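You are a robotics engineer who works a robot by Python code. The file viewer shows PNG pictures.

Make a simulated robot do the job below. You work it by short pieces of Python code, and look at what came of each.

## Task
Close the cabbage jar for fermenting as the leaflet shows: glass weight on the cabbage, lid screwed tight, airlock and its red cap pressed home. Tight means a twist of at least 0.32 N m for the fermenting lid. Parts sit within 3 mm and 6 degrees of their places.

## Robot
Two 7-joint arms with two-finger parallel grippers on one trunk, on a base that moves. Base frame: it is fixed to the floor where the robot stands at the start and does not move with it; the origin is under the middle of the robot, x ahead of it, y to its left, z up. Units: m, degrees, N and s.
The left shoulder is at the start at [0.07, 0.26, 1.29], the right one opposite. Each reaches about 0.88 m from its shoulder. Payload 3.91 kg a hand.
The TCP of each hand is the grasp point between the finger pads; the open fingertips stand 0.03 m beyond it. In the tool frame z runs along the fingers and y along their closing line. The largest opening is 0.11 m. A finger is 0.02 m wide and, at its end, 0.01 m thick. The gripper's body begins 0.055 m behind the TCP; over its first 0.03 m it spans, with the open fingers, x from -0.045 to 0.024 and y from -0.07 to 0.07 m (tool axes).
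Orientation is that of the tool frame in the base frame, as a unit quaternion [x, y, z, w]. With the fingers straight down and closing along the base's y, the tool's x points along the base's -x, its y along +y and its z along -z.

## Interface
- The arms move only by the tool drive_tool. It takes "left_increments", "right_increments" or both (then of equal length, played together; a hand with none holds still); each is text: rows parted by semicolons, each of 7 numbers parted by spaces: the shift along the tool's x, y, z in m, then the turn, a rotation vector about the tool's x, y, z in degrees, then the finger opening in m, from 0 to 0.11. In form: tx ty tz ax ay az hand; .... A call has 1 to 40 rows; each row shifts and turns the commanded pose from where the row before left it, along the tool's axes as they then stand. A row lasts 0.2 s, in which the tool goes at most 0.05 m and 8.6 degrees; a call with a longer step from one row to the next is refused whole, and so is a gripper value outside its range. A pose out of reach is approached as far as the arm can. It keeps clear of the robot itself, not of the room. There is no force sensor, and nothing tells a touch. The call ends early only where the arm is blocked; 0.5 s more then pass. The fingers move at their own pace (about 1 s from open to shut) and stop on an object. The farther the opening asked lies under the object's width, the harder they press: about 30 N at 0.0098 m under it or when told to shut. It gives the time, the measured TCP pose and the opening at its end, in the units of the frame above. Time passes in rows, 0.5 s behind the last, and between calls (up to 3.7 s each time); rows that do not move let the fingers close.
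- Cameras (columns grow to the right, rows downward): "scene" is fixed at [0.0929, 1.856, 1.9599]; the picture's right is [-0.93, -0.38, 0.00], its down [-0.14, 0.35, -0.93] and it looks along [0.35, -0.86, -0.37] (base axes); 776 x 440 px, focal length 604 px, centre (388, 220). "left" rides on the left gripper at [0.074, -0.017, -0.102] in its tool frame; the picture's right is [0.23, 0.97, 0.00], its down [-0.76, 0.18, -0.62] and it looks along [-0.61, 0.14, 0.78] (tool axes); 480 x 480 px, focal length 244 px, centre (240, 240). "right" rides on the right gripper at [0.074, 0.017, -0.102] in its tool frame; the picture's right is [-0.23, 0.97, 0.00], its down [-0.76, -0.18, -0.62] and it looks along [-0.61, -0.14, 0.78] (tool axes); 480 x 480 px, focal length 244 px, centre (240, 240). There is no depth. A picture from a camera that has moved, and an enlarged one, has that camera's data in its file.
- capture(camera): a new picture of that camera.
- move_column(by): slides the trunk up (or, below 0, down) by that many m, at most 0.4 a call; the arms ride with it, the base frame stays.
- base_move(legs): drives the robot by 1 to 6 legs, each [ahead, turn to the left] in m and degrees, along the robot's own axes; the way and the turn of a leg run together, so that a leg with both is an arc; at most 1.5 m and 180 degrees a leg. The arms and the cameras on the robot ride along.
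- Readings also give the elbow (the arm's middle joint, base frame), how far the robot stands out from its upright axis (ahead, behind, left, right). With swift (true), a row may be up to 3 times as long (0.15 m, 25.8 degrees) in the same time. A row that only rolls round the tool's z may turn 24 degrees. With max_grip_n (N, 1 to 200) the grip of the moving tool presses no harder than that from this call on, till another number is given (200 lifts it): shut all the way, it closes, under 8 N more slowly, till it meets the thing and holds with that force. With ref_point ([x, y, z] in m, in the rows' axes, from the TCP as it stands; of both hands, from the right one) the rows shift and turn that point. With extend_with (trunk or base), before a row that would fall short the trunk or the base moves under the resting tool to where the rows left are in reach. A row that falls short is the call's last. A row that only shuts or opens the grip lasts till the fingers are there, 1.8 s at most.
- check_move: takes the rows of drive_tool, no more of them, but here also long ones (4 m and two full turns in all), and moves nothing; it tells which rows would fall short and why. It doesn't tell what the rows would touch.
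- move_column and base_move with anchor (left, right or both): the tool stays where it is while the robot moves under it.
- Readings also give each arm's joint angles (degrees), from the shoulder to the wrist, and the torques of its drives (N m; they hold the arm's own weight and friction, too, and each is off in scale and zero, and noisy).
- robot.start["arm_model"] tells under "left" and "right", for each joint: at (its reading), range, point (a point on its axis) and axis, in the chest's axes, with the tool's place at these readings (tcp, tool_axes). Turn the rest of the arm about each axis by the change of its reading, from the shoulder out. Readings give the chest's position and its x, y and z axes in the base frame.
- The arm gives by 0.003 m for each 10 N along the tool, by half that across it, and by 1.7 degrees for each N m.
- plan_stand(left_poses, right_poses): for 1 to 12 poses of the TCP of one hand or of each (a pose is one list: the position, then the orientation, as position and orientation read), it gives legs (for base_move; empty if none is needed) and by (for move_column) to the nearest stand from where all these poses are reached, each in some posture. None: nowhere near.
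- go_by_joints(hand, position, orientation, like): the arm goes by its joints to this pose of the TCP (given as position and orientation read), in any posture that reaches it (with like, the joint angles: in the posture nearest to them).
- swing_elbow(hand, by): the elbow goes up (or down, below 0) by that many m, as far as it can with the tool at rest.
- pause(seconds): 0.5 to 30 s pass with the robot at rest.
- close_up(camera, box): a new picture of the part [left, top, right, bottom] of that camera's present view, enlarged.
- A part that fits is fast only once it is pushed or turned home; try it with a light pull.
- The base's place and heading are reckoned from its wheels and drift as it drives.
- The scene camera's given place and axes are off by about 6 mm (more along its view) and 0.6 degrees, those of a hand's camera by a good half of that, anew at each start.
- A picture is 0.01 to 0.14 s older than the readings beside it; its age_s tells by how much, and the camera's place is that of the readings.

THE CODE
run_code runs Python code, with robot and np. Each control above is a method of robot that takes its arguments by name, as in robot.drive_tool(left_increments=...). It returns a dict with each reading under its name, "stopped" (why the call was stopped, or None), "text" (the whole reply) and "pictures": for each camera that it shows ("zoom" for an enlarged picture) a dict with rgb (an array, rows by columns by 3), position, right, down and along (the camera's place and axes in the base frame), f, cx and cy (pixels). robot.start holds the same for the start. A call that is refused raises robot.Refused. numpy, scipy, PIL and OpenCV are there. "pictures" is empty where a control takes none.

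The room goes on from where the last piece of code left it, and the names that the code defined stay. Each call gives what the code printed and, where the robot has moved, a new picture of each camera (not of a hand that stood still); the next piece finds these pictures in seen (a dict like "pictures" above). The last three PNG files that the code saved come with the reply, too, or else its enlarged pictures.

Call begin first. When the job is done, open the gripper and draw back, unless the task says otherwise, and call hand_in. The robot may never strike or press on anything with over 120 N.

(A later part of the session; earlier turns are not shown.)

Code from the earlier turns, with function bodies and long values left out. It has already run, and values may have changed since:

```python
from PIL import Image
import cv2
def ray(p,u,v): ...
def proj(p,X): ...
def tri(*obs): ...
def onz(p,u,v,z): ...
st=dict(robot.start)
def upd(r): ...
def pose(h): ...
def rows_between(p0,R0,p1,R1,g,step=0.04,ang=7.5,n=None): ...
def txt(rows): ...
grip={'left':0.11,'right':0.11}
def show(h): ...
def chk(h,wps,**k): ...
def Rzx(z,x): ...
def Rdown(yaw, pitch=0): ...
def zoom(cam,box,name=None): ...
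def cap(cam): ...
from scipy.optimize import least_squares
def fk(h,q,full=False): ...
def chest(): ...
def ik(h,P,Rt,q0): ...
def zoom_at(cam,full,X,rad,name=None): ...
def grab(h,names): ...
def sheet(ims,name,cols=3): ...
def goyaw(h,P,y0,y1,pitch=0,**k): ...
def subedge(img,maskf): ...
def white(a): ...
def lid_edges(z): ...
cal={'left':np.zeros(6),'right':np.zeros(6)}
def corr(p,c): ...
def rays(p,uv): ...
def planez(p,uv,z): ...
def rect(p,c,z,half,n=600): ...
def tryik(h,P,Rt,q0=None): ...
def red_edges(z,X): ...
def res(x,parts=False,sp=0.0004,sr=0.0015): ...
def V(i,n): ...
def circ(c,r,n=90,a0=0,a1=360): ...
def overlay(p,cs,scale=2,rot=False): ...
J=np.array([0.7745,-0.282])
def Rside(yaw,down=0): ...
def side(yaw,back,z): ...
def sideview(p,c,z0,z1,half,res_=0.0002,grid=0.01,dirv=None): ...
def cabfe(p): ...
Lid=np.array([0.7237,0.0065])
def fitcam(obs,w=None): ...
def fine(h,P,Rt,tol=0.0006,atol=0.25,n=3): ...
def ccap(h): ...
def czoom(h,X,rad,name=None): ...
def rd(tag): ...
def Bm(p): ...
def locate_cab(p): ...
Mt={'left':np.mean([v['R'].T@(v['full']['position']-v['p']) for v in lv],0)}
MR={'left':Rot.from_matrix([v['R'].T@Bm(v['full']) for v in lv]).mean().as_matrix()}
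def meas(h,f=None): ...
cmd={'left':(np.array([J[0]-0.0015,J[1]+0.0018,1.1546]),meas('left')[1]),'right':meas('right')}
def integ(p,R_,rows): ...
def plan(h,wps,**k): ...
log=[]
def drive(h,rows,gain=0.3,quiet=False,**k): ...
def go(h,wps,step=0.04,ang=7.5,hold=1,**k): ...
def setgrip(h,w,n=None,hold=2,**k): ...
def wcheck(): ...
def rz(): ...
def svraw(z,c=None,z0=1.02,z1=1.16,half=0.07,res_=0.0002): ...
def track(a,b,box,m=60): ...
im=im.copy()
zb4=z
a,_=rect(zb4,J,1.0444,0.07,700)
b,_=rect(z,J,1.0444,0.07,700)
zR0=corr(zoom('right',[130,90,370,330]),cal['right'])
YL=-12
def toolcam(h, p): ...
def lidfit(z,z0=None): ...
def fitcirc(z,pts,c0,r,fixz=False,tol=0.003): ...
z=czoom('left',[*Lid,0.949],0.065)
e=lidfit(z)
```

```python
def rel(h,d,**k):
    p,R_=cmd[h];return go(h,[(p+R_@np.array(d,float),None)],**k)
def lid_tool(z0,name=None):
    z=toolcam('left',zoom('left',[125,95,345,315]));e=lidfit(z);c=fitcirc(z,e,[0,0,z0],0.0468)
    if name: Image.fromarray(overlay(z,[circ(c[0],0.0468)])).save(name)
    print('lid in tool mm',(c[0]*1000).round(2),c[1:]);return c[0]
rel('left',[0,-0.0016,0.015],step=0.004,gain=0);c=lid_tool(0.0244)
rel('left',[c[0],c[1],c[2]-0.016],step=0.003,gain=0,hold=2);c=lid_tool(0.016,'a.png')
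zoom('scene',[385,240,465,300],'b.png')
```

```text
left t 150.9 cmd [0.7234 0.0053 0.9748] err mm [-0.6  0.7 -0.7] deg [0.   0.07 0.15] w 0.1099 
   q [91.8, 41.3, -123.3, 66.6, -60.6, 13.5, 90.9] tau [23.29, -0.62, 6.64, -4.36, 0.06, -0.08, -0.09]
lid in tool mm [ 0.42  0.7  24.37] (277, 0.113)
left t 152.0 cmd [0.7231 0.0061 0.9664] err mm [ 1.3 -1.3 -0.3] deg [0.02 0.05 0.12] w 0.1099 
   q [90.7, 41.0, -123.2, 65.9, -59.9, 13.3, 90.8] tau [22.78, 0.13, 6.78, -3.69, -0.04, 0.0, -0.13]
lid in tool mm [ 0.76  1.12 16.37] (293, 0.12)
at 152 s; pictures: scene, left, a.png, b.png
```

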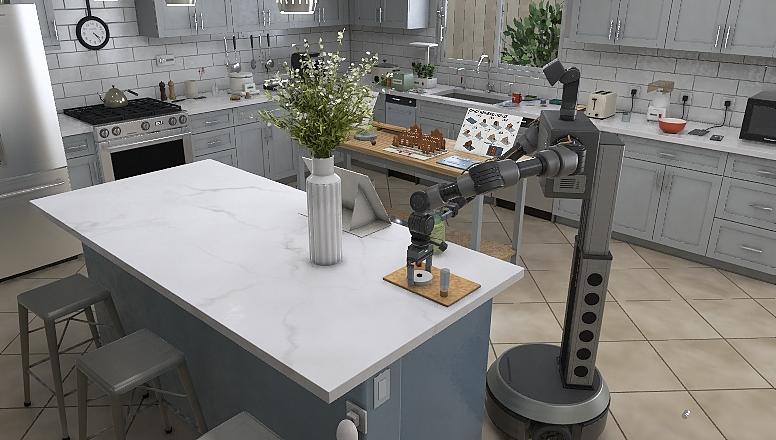

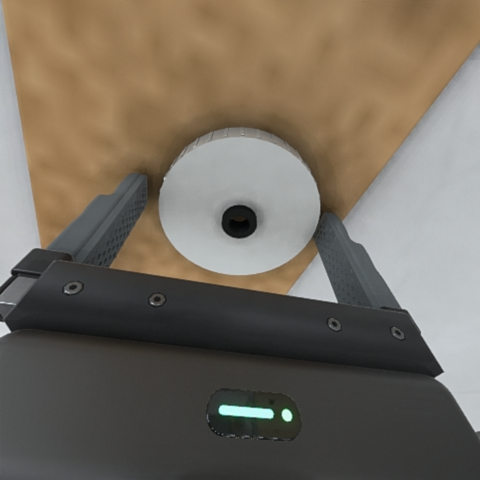

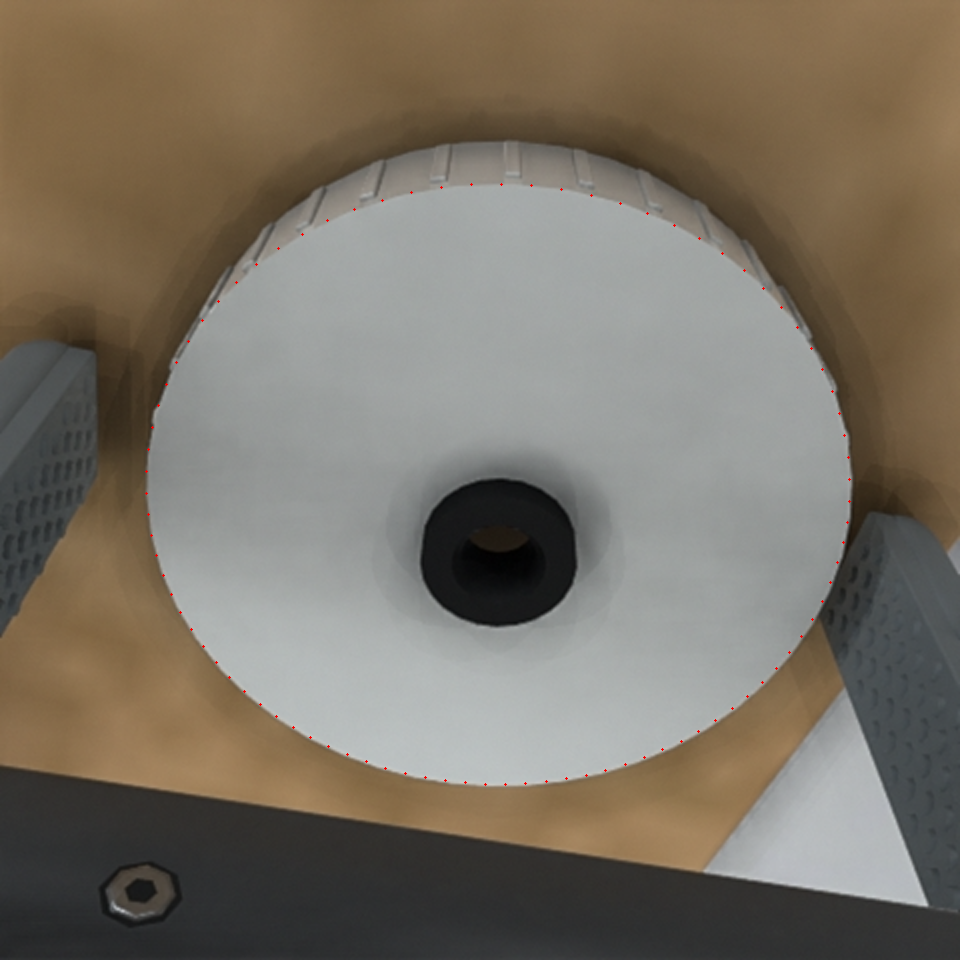

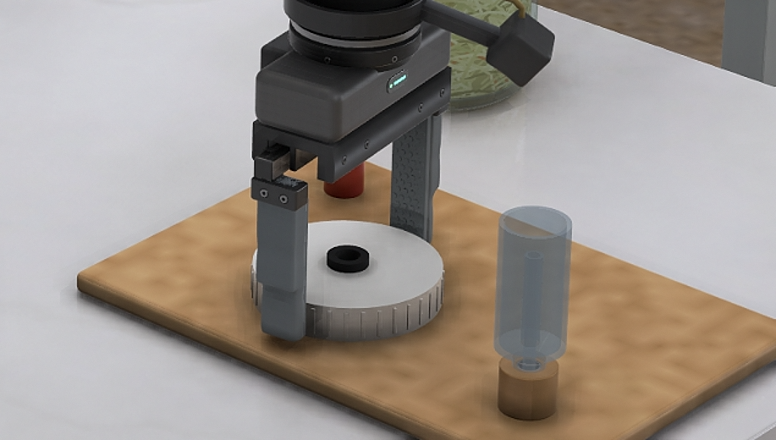

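```python
rel('left',[c[0]*0.9,c[1]*0.8,0.0003],gain=0);c=lid_tool(0.016)
setgrip('left',0.0,20);c=lid_tool(0.016)
go('left',[(cmd['left'][0]+[0,0,0.015],None)],step=0.005,gain=0)
go('left',[([*Lid,1.08],None)],step=0.02);cL=lid_tool(0.016,'a.png')
zoom('scene',[385,215,465,275],'b.png')
```

```text
left t 152.5 cmd [0.7226 0.0071 0.9661] err mm [1.2 1.4 0.1] deg [0.02 0.01 0.11] w 0.1099 
   q [90.6, 41.0, -123.3, 65.3, -59.8, 13.6, 90.4] tau [22.72, -0.58, 6.51, -4.1, 0.03, 0.14, -0.22]
lid in tool mm [ 0.29 -1.21 15.58] (287, 0.121)
left t 154.1 cmd [0.7226 0.0071 0.9661] err mm [ 0.2 -0.9 -0.2] deg [ 0.   -0.01  0.02] w 0.0935 
   q [90.6, 41.1, -123.2, 65.6, -59.8, 13.3, 90.4] tau [22.08, 0.52, 6.28, -3.58, 0.06, 0.3, -0.21]
lid in tool mm [ 0.05 -0.6  15.71] (255, 0.11)
left t 155.5 cmd [0.7226 0.0071 0.9811] err mm [-0.1 -0.6 -1. ] deg [ 0.03 -0.02  0.04] w 0.0935 
   q [92.3, 41.9, -122.7, 67.1, -61.5, 13.2, 90.6] tau [22.55, -0.71, 6.96, -4.21, -0.03, 0.12, -0.11]
left t 157.0 cmd [0.7237 0.0065 1.08  ] err mm [-1.5 -0.4 -0.2] deg [0.03 0.01 0.04] w 0.0935 
   q [105.3, 43.5, -124.7, 73.1, -69.9, 17.4, 91.8] tau [22.44, -3.24, 7.42, -4.78, 0.08, 0.06, -0.25]
lid in tool mm [ 0.4  -0.67 15.93] (127, 0.267)
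at 157 s; pictures: scene, left, a.png, b.png
```

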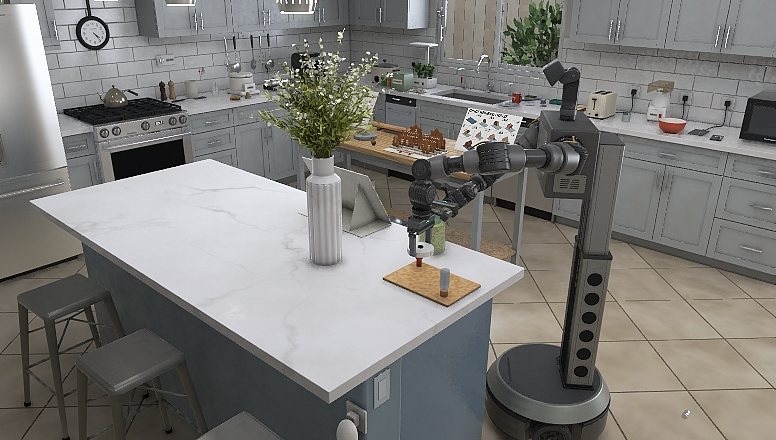

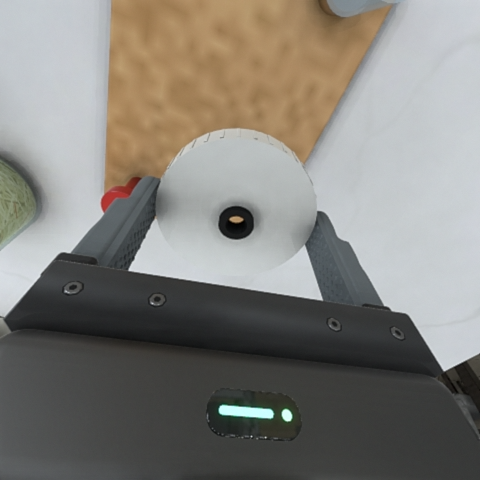

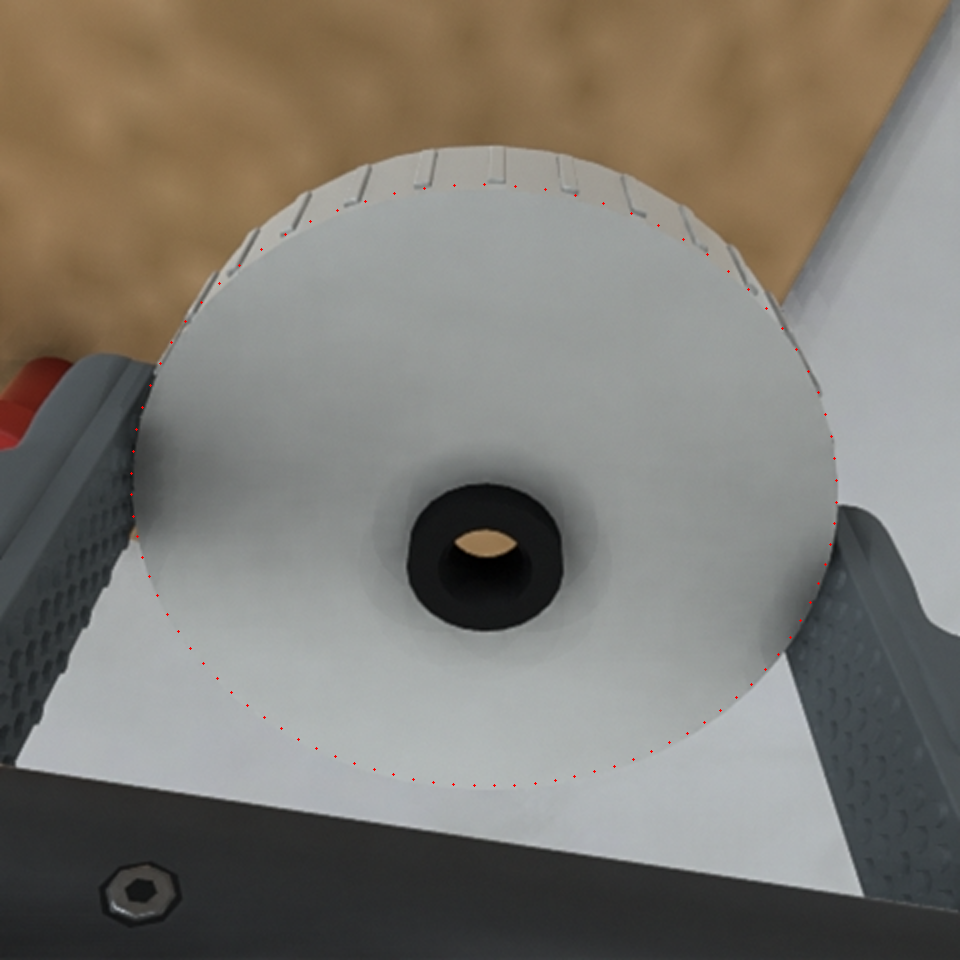

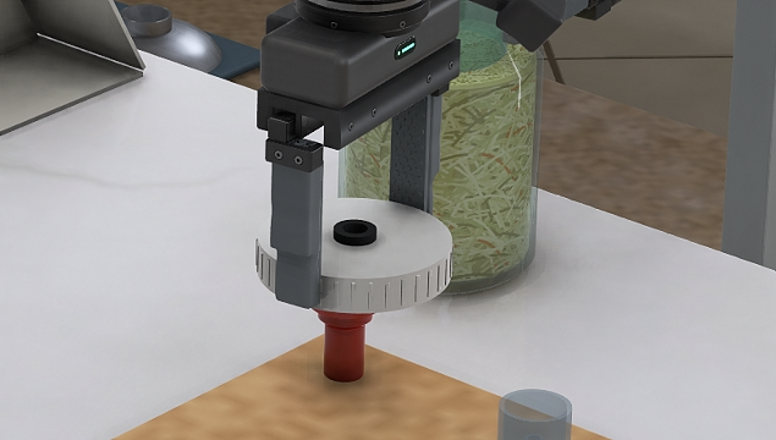

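```python
go('left',[([0.73,-0.05,1.19],Rdown(-12)),([*J,1.19],Rdown(8))],step=0.025)
go('left',[([*J,1.16],Rdown(8))],step=0.008)
go('left',[([*J,1.143],Rdown(8))],step=0.004,hold=2)
def rzz(box=[110,50,390,330]): return corr(zoom('right',box),cal['right'])
def lidcheck():
    zz=cmd['left'][0][2]
    z=rzz();Image.fromarray(overlay(z,[circ([*J,1.099],0.042),circ([*J,zz-0.0157],0.0468),circ([*J,zz-0.0337],0.0468)])).save('a.png')
    z=corr(zoom('left',[125,50,355,280]),cal['left']);Image.fromarray(overlay(z,[circ([*J,1.043],0.0545),circ([*J,zz-0.0157],0.0468),circ([*J,1.0444],0.05)])).save('b.png')
    zoom('scene',[402,180,462,240],'c.png')
lidcheck()
```

```text
left t 161.4 cmd [ 0.7745 -0.282   1.19  ] err mm [ 0.7 -1.6  0. ] deg [ 0.01 -0.32 -0.3 ] w 0.0935 
   q [116.4, 18.6, -114.8, 93.1, -72.7, 23.7, 154.7] tau [22.47, -0.15, 7.15, -5.17, -0.12, 0.07, -0.15]
left t 162.6 cmd [ 0.7745 -0.282   1.16  ] err mm [ 0.1 -0.1 -1.7] deg [ 0.1  -0.32 -0.42] w 0.0935 
   q [113.0, 19.1, -115.2, 93.9, -71.2, 20.2, 155.4] tau [22.75, 0.24, 8.03, -4.56, 0.09, 0.05, -0.09]
left t 164.1 cmd [ 0.7745 -0.282   1.143 ] err mm [-0.2  0.4  0.9] deg [-0.1   0.22  0.15] w 0.0935 
   q [111.2, 19.0, -115.5, 93.4, -70.6, 19.0, 155.6] tau [24.17, 0.36, 8.18, -4.12, -0.06, 0.04, -0.07]
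at 164 s; pictures: scene, left, a.png, b.png, c.png
```

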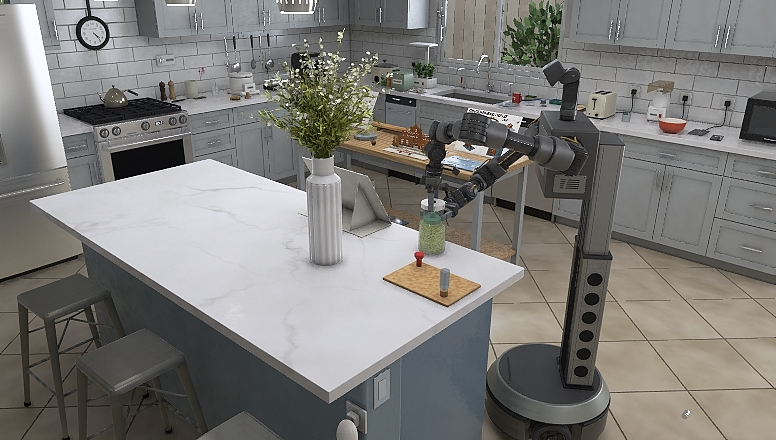

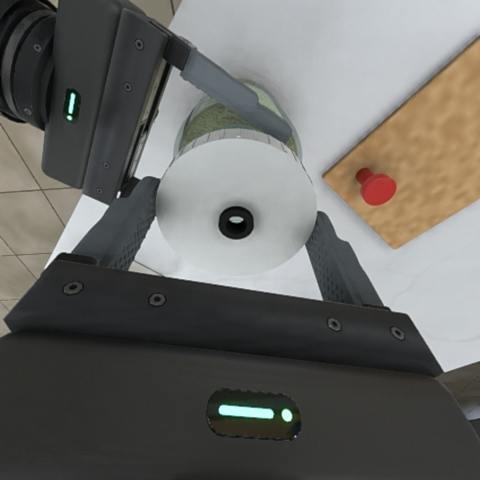

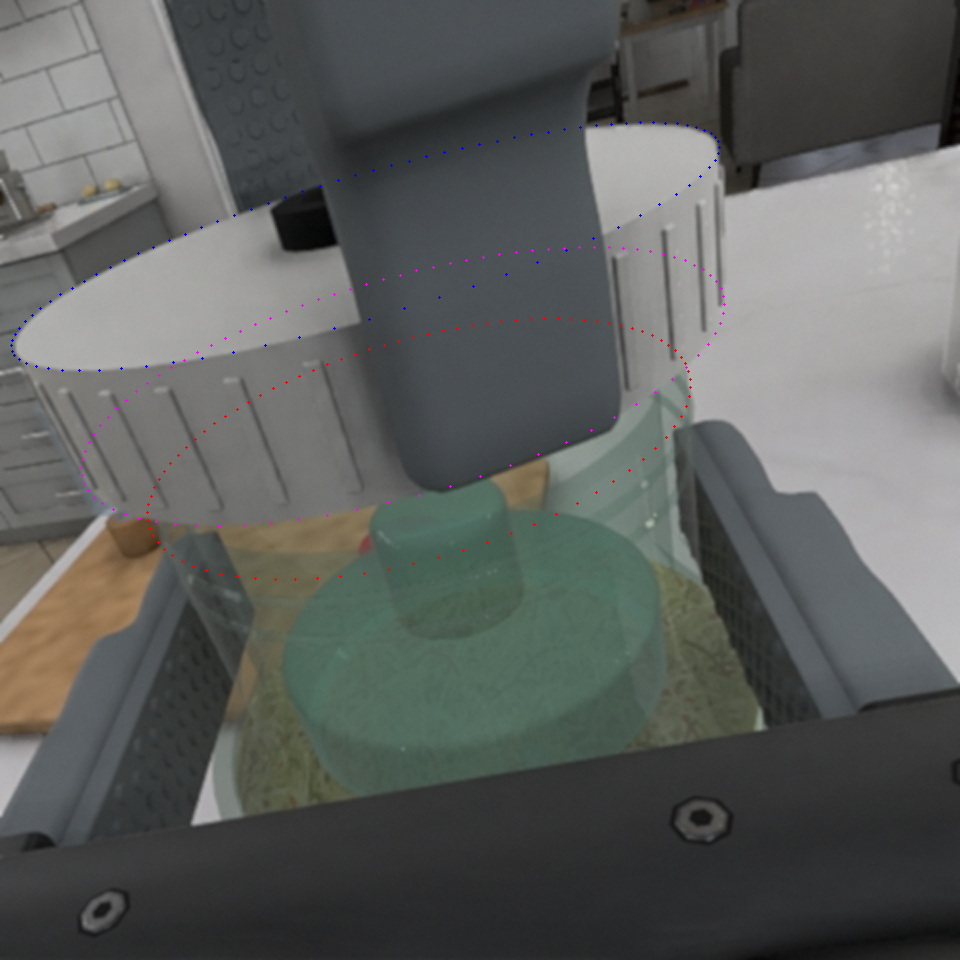

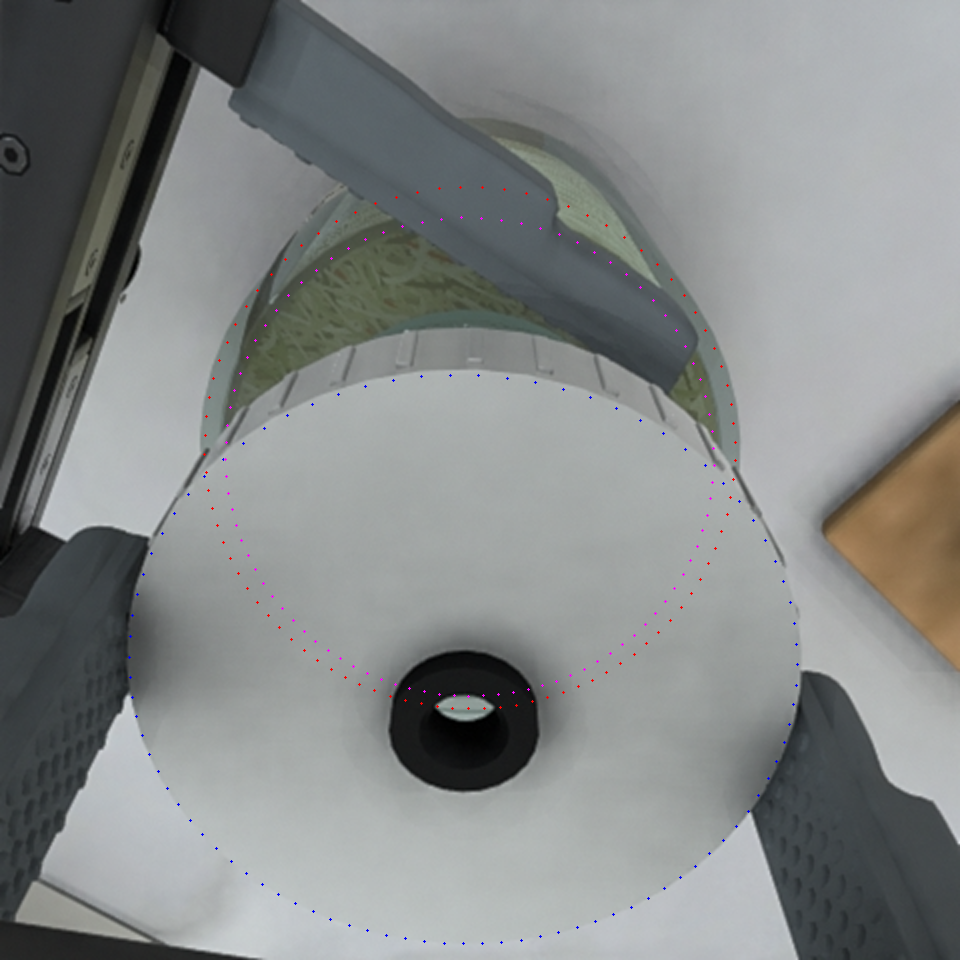

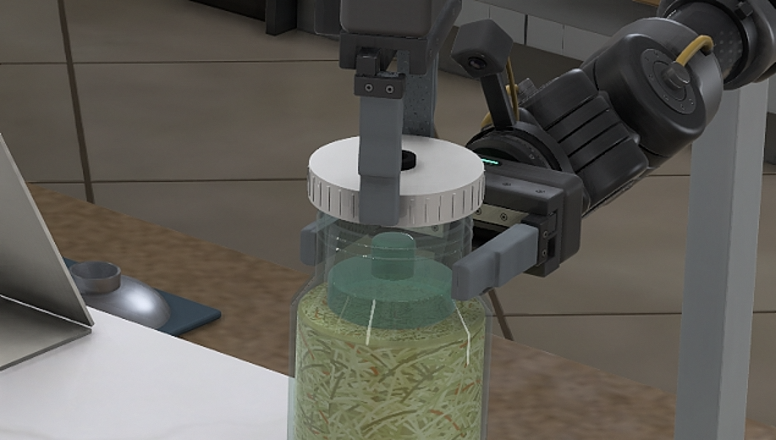

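```python
from scipy.ndimage import map_coordinates
def edgefit(z,c0,r,search=(0.003,0.0015,0.0008),arcs=None,sign=0,freer=False,prior=(0.003,0.003,0.003),thr=2.0,chan=None):
    a=z['rgb'].astype(np.float32);g=cv2.GaussianBlur(a.mean(2) if chan is None else chan(a),(0,0),1.0);c=np.array(c0,float);rr=r
    for sr in search:
        X=circ(c,rr,181)[:-1] if arcs is None else np.concatenate([circ(c,rr,max(5,int(abs(b-a_)/2)),a_,b) for a_,b in arcs])
        T=np.cross([0,0,1.],X-c);uv=proj(z,X);t=proj(z,X+T*0.01)-uv;t/=np.linalg.norm(t,axis=1,keepdims=True);n=np.stack([t[:,1],-t[:,0]],1)
        n*=np.sign(((uv-proj(z,c))*n).sum(1))[:,None]
        px=sr*z['f']/abs((c-z['position'])@z['along']);ss=np.linspace(-px,px,41)
        P=uv[:,None]+n[:,None]*ss[None,:,None]-0.5
        G=(map_coordinates(g,[P[...,1]+n[:,None,1],P[...,0]+n[:,None,0]],order=1,mode='nearest')-map_coordinates(g,[P[...,1]-n[:,None,1],P[...,0]-n[:,None,0]],order=1,mode='nearest'))/2
        G=abs(G) if sign==0 else G*sign;k=G.argmax(1);ok=(G.max(1)>thr)&(k>0)&(k<40)&(uv>3).all(1)&(uv[:,0]<g.shape[1]-3)&(uv[:,1]<g.shape[0]-3)
        E=uv+n*ss[k][:,None];U=(X-c)/rr
        def f(x):
            d=((proj(z,x[:3]+U[ok]*(x[3] if freer else r))-E[ok])*n[ok]).sum(1)/0.7
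            return np.r_[np.sign(d)*np.sqrt(np.log1p(d*d)),(x[:3]-c0)/np.array(prior),(x[3]-r)/0.001]
        s=least_squares(f,np.r_[c,rr],x_scale=0.001);c=s.x[:3];rr=s.x[3] if freer else r
    return c,rr,int((abs(s.fun[:-4])<1.1).sum())
def lidR(z0):
    c,_,n=edgefit(rzz(),[*J,z0],0.0468,sign=-1);return c,n
c,n=lidR(1.1273);print((c-[*J,0])*1000,n)
zs=1.143
for zz in (1.138,1.134,1.131,1.129,1.127,1.125):
    go('left',[([*J,zz],None)],step=0.002,gain=0,quiet=True)
    c2,n=lidR(c[2]-(zs-zz)*0.7);print(zz,'lid',((c2-[*J,0])*1000).round(2),n,'err',(log[-1][3]*1000).round(1),log[-1][5])
    moved=c[2]-c2[2];c=c2
    if moved<0.45*(zs-zz): break
    zs=zz
lidcheck()
```

```text
[   0.0721    0.8867 1127.2749] 126
1.138 lid [   0.2     1.54 1121.59] 130 err [-0.   0.7  0.2] [23.39, -0.25, 8.08, -4.27, -0.01, -0.04, -0.14]
1.134 lid [   0.77    1.34 1117.42] 123 err [ 0.8  0.6 -0.2] [23.4, -0.87, 7.91, -4.32, 0.03, 0.07, -0.13]
1.131 lid [   0.47    0.93 1114.98] 121 err [-1.1  0.6 -0.1] [23.28, -0.11, 7.92, -4.42, 0.1, 0.03, -0.15]
1.129 lid [   0.65    0.86 1112.8 ] 123 err [-0.3  0.2 -0.4] [23.83, -0.26, 7.9, -4.23, 0.07, 0.04, -0.17]
1.127 lid [   0.44    1.25 1110.73] 114 err [-0.   0.5 -0.8] [23.53, 0.21, 7.8, -4.74, -0.01, -0.17, -0.21]
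1.125 lid [   0.18    0.7  1109.05] 110 err [0.1 0.5 0.6] [24.65, 0.18, 8.65, -4.79, 0.07, 0.05, -0.26]
at 169 s; pictures: scene, left, a.png, b.png, c.png
```

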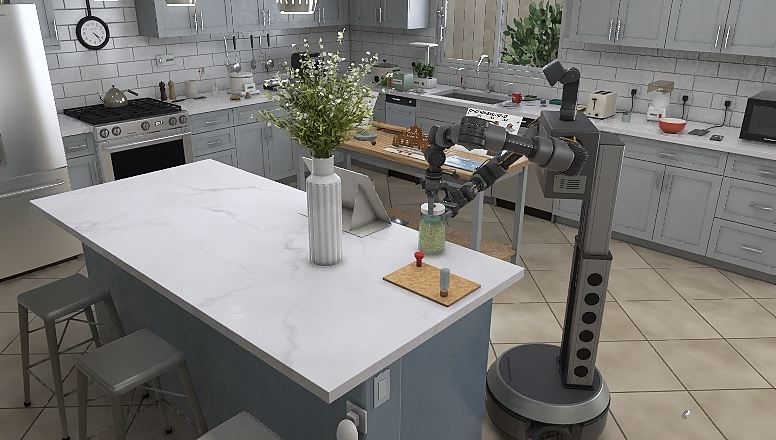

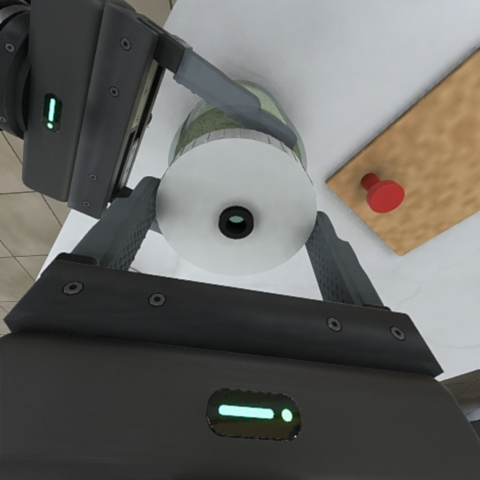

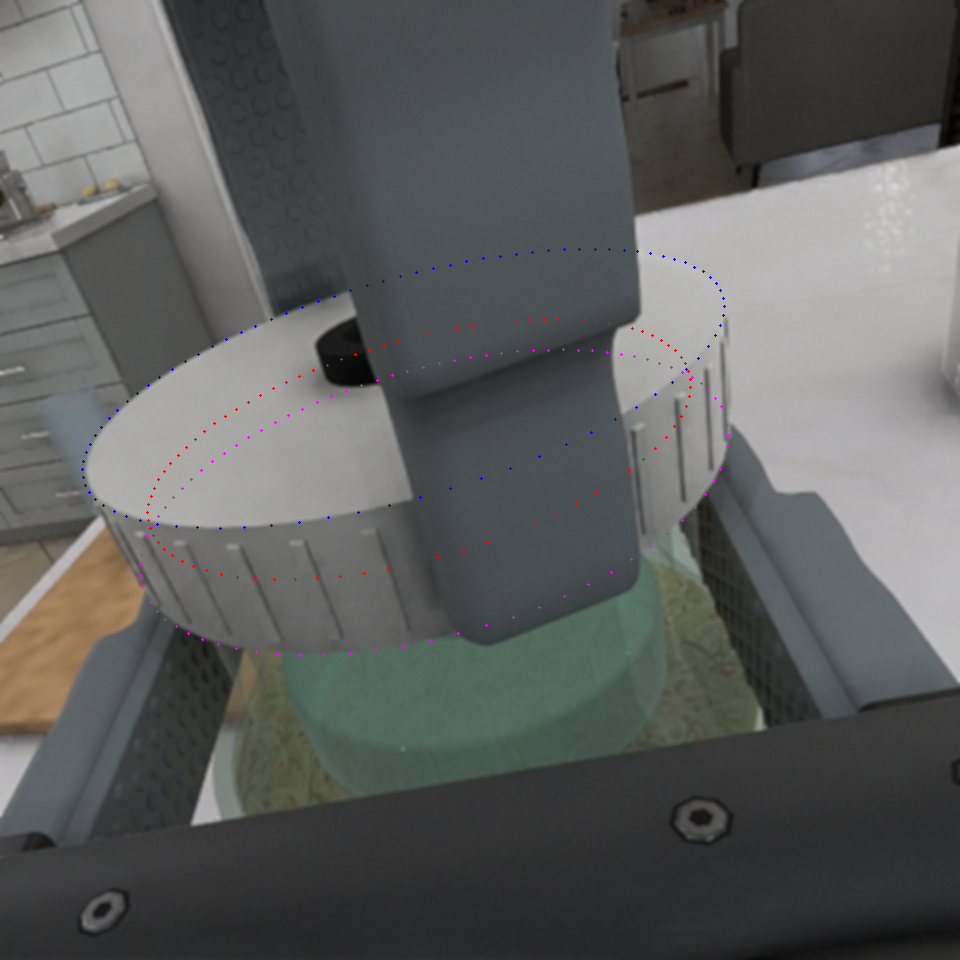

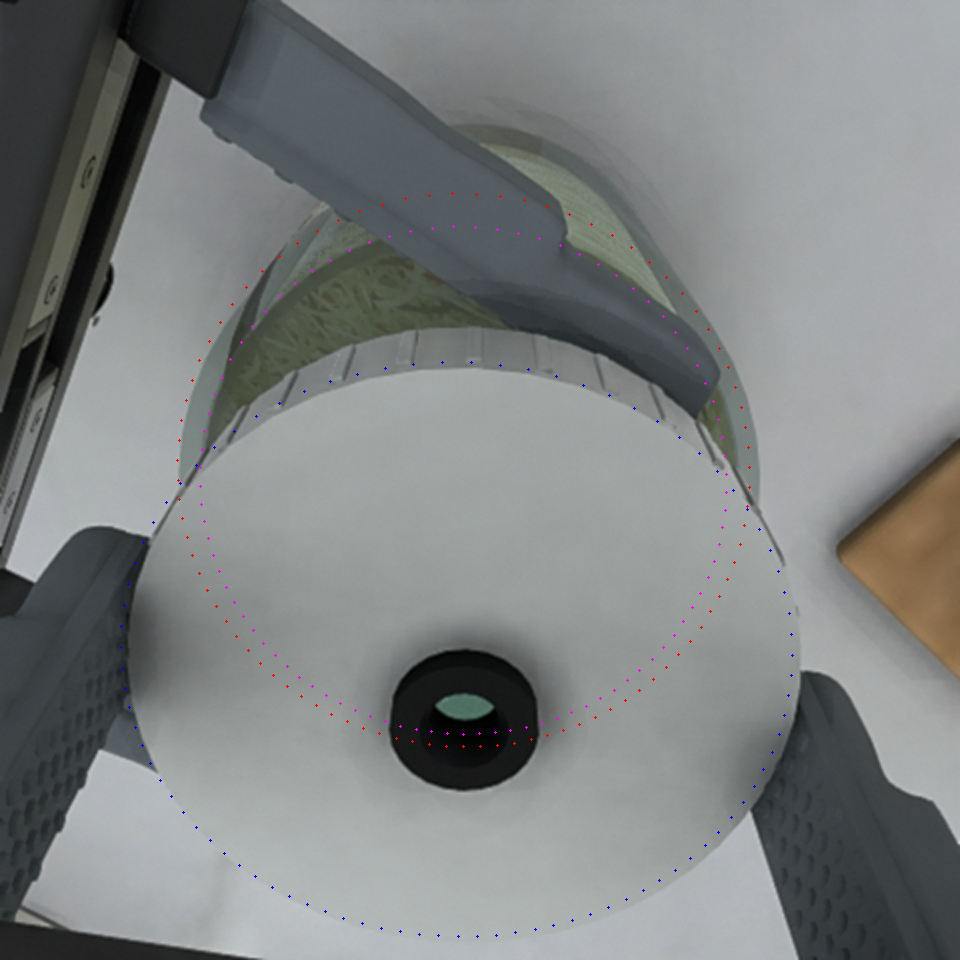

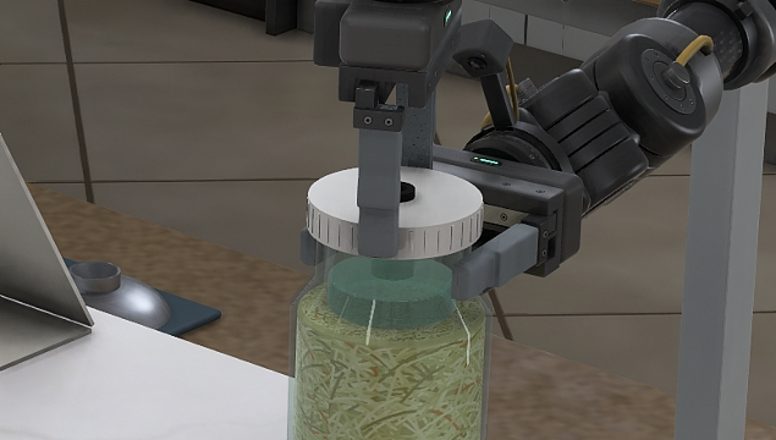

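```python
zs=1.125;Jl=J+[0,-0.0004]
for zz in (1.1235,1.122,1.1205,1.119,1.1175):
    go('left',[([*Jl,zz],None)],step=0.002,gain=0,quiet=True,hold=2)
    c2,n=lidR(c[2]-(zs-zz)*0.6);print(zz,'lid',((c2-[*J,0])*1000).round(2),n,'err',(log[-1][3]*1000).round(1),log[-1][5])
    moved=c[2]-c2[2];c=c2
    if moved<0.35*(zs-zz): break
    zs=zz
lidcheck()
```

```text
1.1235 lid [   0.18    0.71 1109.04] 112 err [0.1 0.9 2. ] [22.13, -0.07, 7.76, -3.36, 0.18, 0.42, -0.11]
at 169 s; pictures: scene, a.png, b.png, c.png
```

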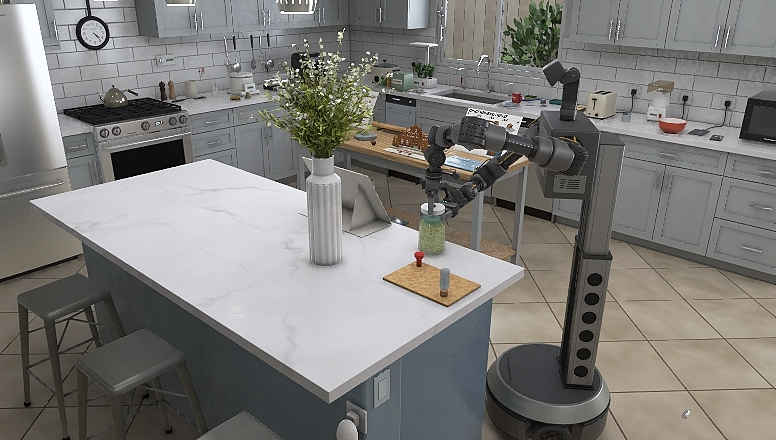

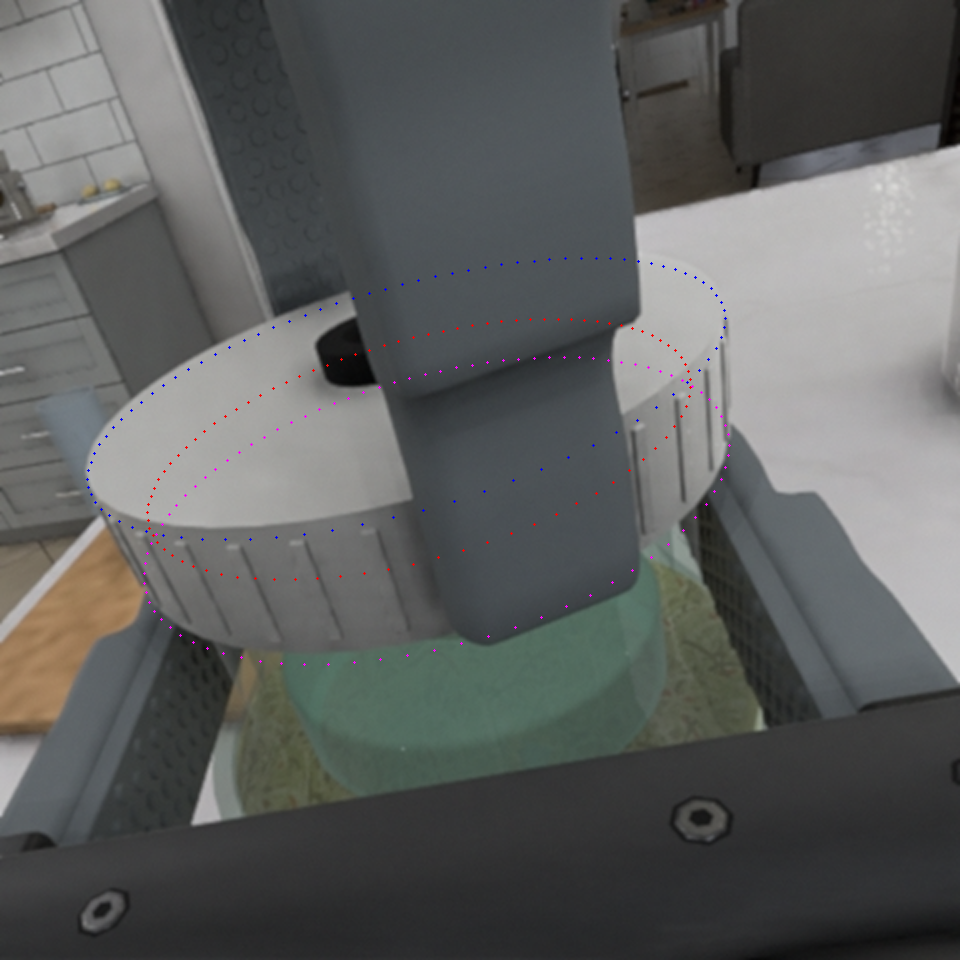

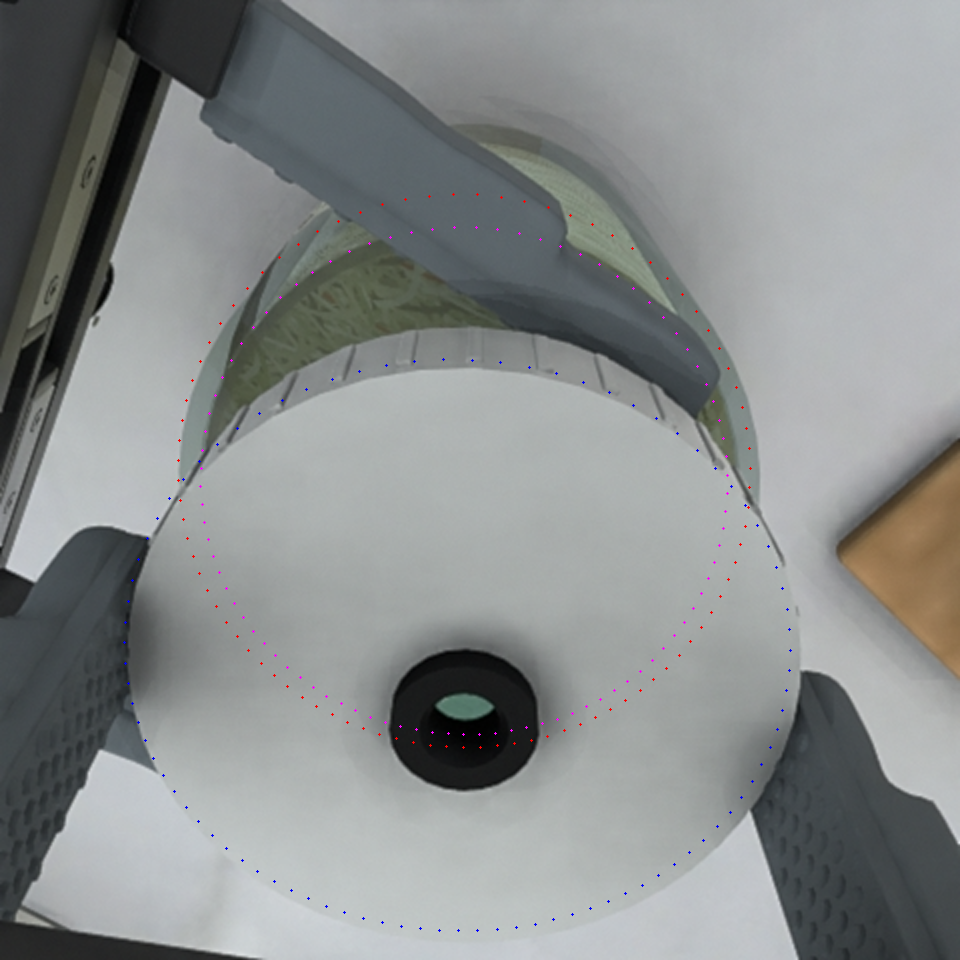

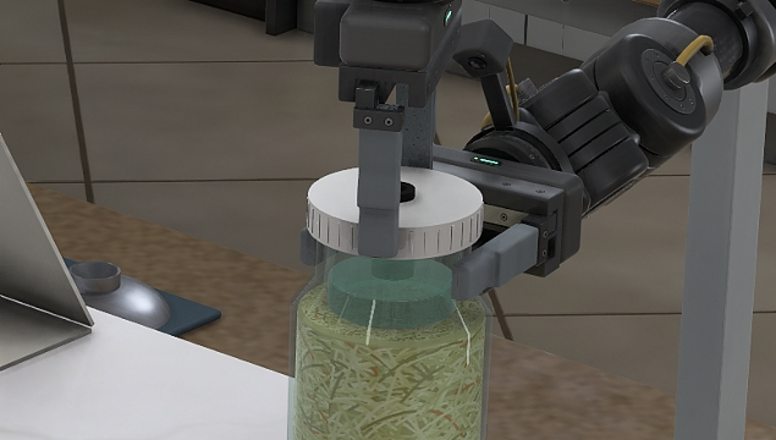

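```python
turned=0;lidc=c.copy();tl=[]
def turn(deg,dz=0,per=8,n=None,hold=2):
    global turned,lidc
    k=max(1,int(np.ceil(abs(deg)/per)));kw={} if n is None else dict(max_grip_n=n)
    drive('left',[[0,0,dz/k,0,0,deg/k,grip['left']]]*k+[[0]*6+[grip['left']]]*hold,gain=0,quiet=True,**kw);turned+=deg
    lidc,nn=lidR(lidc[2]-dz);l=log[-1];tl.append((turned,lidc.copy(),l[5][6]))
    print('turn',turned,'cmdz %.4f'%cmd['left'][0][2],'lid',((lidc-[*J,0])*1000).round(2),nn,'err',(l[3]*1000).round(1),l[4].round(2),'q7',l[6][6],'tauL',l[5][4:],'tauR',st['right_joint torques'][4:],'w',st['left_gripper_width'])
    return l[5][6]
setgrip('left',0.0,10)
for i in range(5):
    t=turn(18,0.0002)
    if abs(t+0.14)>0.25: break
lidcheck()
```

```text
left t 170.1 cmd [ 0.7745 -0.2824  1.1235] err mm [0.1 0.8 2. ] deg [-0.01  0.05  0.12] w 0.0936 
   q [109.1, 19.0, -115.7, 93.3, -69.7, 17.1, 155.7] tau [21.64, -0.41, 7.83, -3.42, 0.22, 0.42, -0.12]
turn 18 cmdz 1.1233 lid [   0.2     0.78 1108.69] 107 err [-0.5  0.7  1.2] [-0.07 -0.1   0.35] q7 138.9 tauL [0.21, 0.1, -0.15] tauR [0.29, 0.17, -0.22] w 0.0936
turn 36 cmdz 1.1231 lid [  -0.19    0.03 1108.78] 83 err [-0.7  1.2  1.3] [-0.03 -0.13  0.06] q7 121.3 tauL [0.14, 0.23, -0.2] tauR [0.33, 0.18, -0.23] w 0.0936
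turn 54 cmdz 1.1229 lid [  -0.06    0.37 1108.34] 106 err [-0.3  1.7  1.9] [-0.19 -0.19  0.23] q7 104.5 tauL [0.28, 0.25, -0.2] tauR [0.33, 0.19, -0.24] w 0.0936
turn 72 cmdz 1.1227 lid [   0.13    0.58 1107.98] 122 err [0.  1.9 2. ] [-0.19 -0.06  0.37] q7 87.7 tauL [0.23, 0.22, -0.1] tauR [0.37, 0.1, -0.2] w 0.0936
turn 90 cmdz 1.1225 lid [   0.19    0.58 1107.72] 128 err [-0.3  1.4  2.2] [-0.17 -0.02  0.23] q7 69.2 tauL [0.11, 0.28, -0.21] tauR [0.33, 0.17, -0.19] w 0.0936
at 176 s; pictures: scene, left, a.png, b.png, c.png
```

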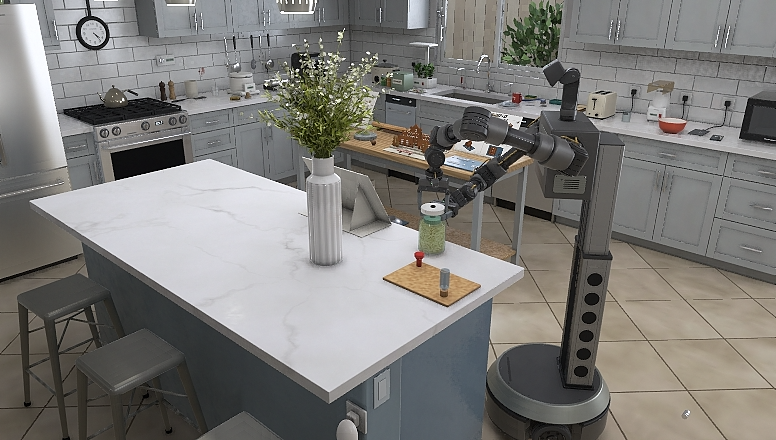

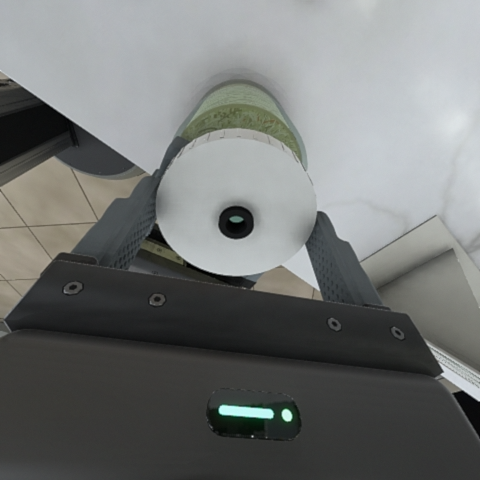

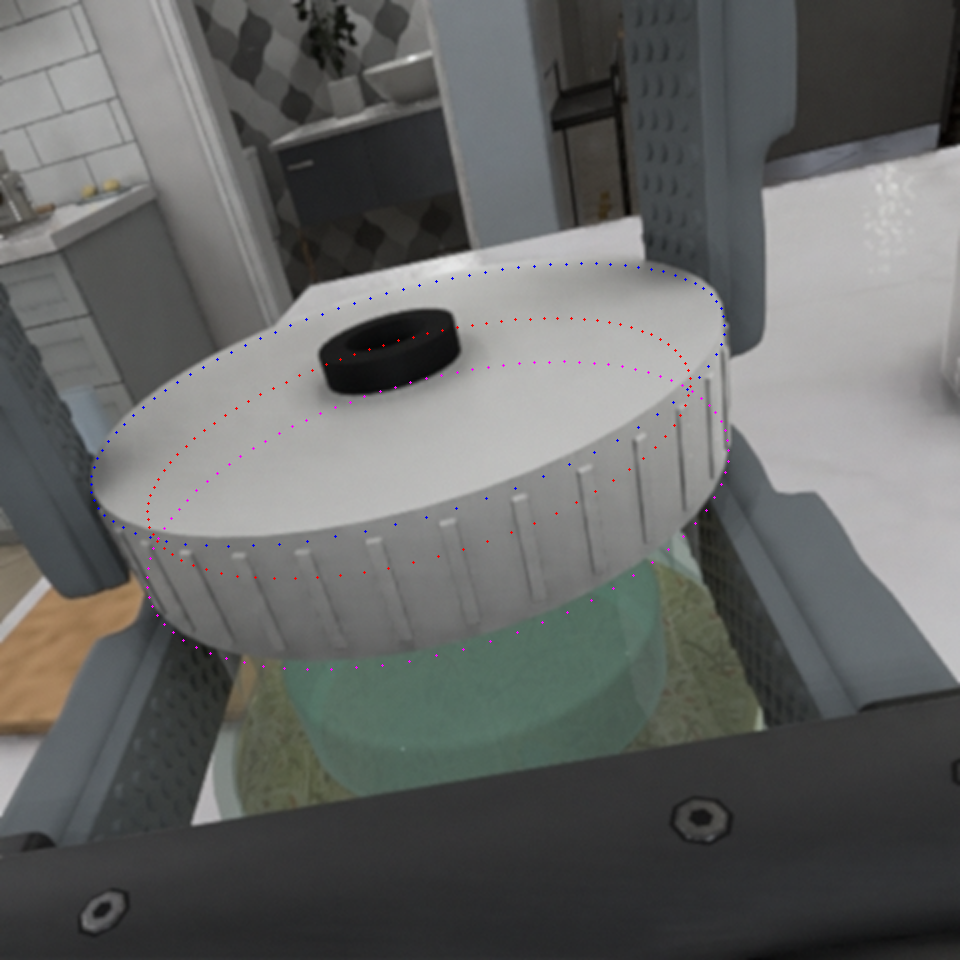

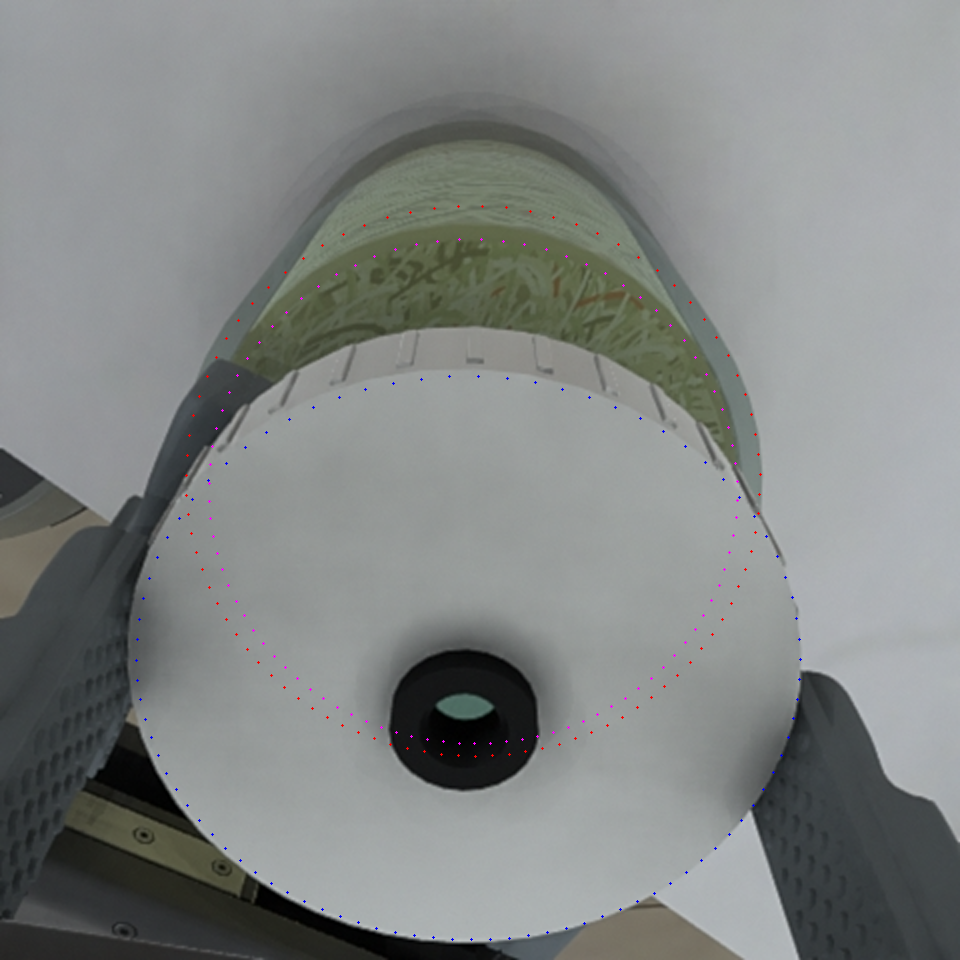

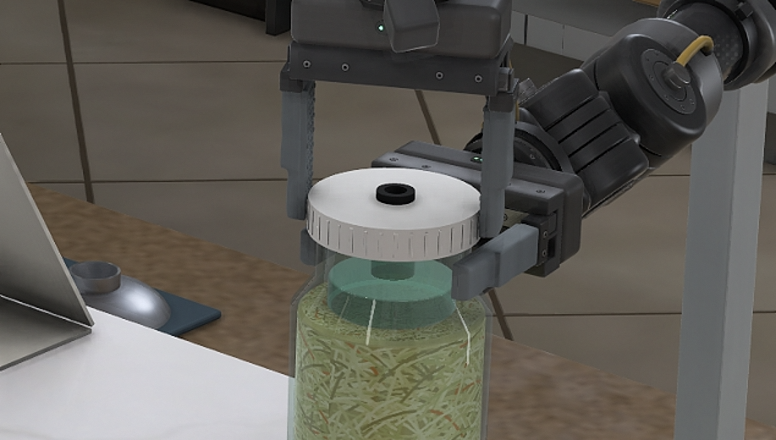

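```python
go('left',[(cmd['left'][0]+[0,0.0007,0],None)],gain=0,quiet=True)
for i in range(12):
    t=turn(15,0.00022)
    if abs(t+0.16)>0.2 or st['left_joint angles'][6]<-140: break
lidcheck()
```

```text
turn 105 cmdz 1.1223 lid [   0.17    0.68 1107.47] 126 err [ 0.6 -0.   1.4] [-0.07  0.03  0.21] q7 54.7 tauL [0.18, 0.22, -0.24] tauR [0.38, 0.17, -0.25] w 0.0936
turn 120 cmdz 1.1221 lid [  -0.29    0.87 1108.08] 123 err [ 0.7 -0.2  1. ] [ 0.03 -0.05  0.09] q7 39.1 tauL [0.14, 0.31, -0.26] tauR [0.36, 0.16, -0.27] w 0.0936
turn 135 cmdz 1.1218 lid [  -0.33    0.91 1107.86] 124 err [1.7 0.9 0.6] [ 0.07 -0.01  0.35] q7 24.1 tauL [0.16, 0.26, -0.25] tauR [0.34, 0.1, -0.21] w 0.0936
turn 150 cmdz 1.1216 lid [  -0.39    1.07 1107.58] 106 err [-0.1  0.5  1.8] [0.22 0.03 0.15] q7 9.6 tauL [0.11, 0.23, -0.13] tauR [0.36, 0.12, -0.25] w 0.0936
turn 165 cmdz 1.1214 lid [  -0.4     1.15 1107.35] 91 err [0.5 0.2 1.8] [ 0.13 -0.14 -0.  ] q7 -6.1 tauL [-0.31, 0.22, -0.23] tauR [0.31, -0.02, -0.15] w 0.0936
turn 180 cmdz 1.1212 lid [  -0.25    0.78 1107.31] 117 err [-0.3  0.7  1.4] [ 0.17 -0.38  0.12] q7 -20.2 tauL [-0.34, 0.34, -0.2] tauR [0.37, 0.2, -0.21] w 0.0936
turn 195 cmdz 1.1210 lid [  -0.23    0.78 1107.17] 123 err [ 0.8 -0.4  1.5] [ 0.02 -0.33  0.19] q7 -35.5 tauL [-0.33, 0.15, -0.18] tauR [0.4, 0.13, -0.16] w 0.0936
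turn 210 cmdz 1.1207 lid [  -0.28    0.7  1106.99] 93 err [ 0.5 -0.6  1. ] [ 0.06 -0.39  0.06] q7 -51.1 tauL [0.18, 0.22, -0.17] tauR [0.4, -0.04, -0.27] w 0.0936
turn 225 cmdz 1.1205 lid [  -0.37    0.67 1106.8 ] 93 err [-0.3 -0.3  0.7] [ 0.02 -0.29  0.12] q7 -65.4 tauL [0.09, 0.34, -0.24] tauR [0.32, 0.14, -0.19] w 0.0936
turn 240 cmdz 1.1203 lid [  -0.31    0.79 1106.51] 107 err [ 0.1 -0.6  1.8] [-0.11 -0.34  0.17] q7 -80.6 tauL [-0.32, 0.18, -0.28] tauR [0.42, 0.05, -0.19] w 0.0936
turn 255 cmdz 1.1201 lid [  -0.29    0.86 1106.26] 125 err [-0.2 -0.9  2.4] [-0.22 -0.28  0.35] q7 -94.8 tauL [-0.46, 0.17, -0.16] tauR [0.41, 0.1, -0.18] w 0.0936
turn 270 cmdz 1.1199 lid [  -0.26    0.72 1106.1 ] 124 err [ 0.  -1.   1.6] [-0.03 -0.2   0.12] q7 -110.4 tauL [-0.28, 0.24, -0.19] tauR [0.36, 0.12, -0.18] w 0.0936
at 187 s; pictures: scene, left, a.png, b.png, c.png
```

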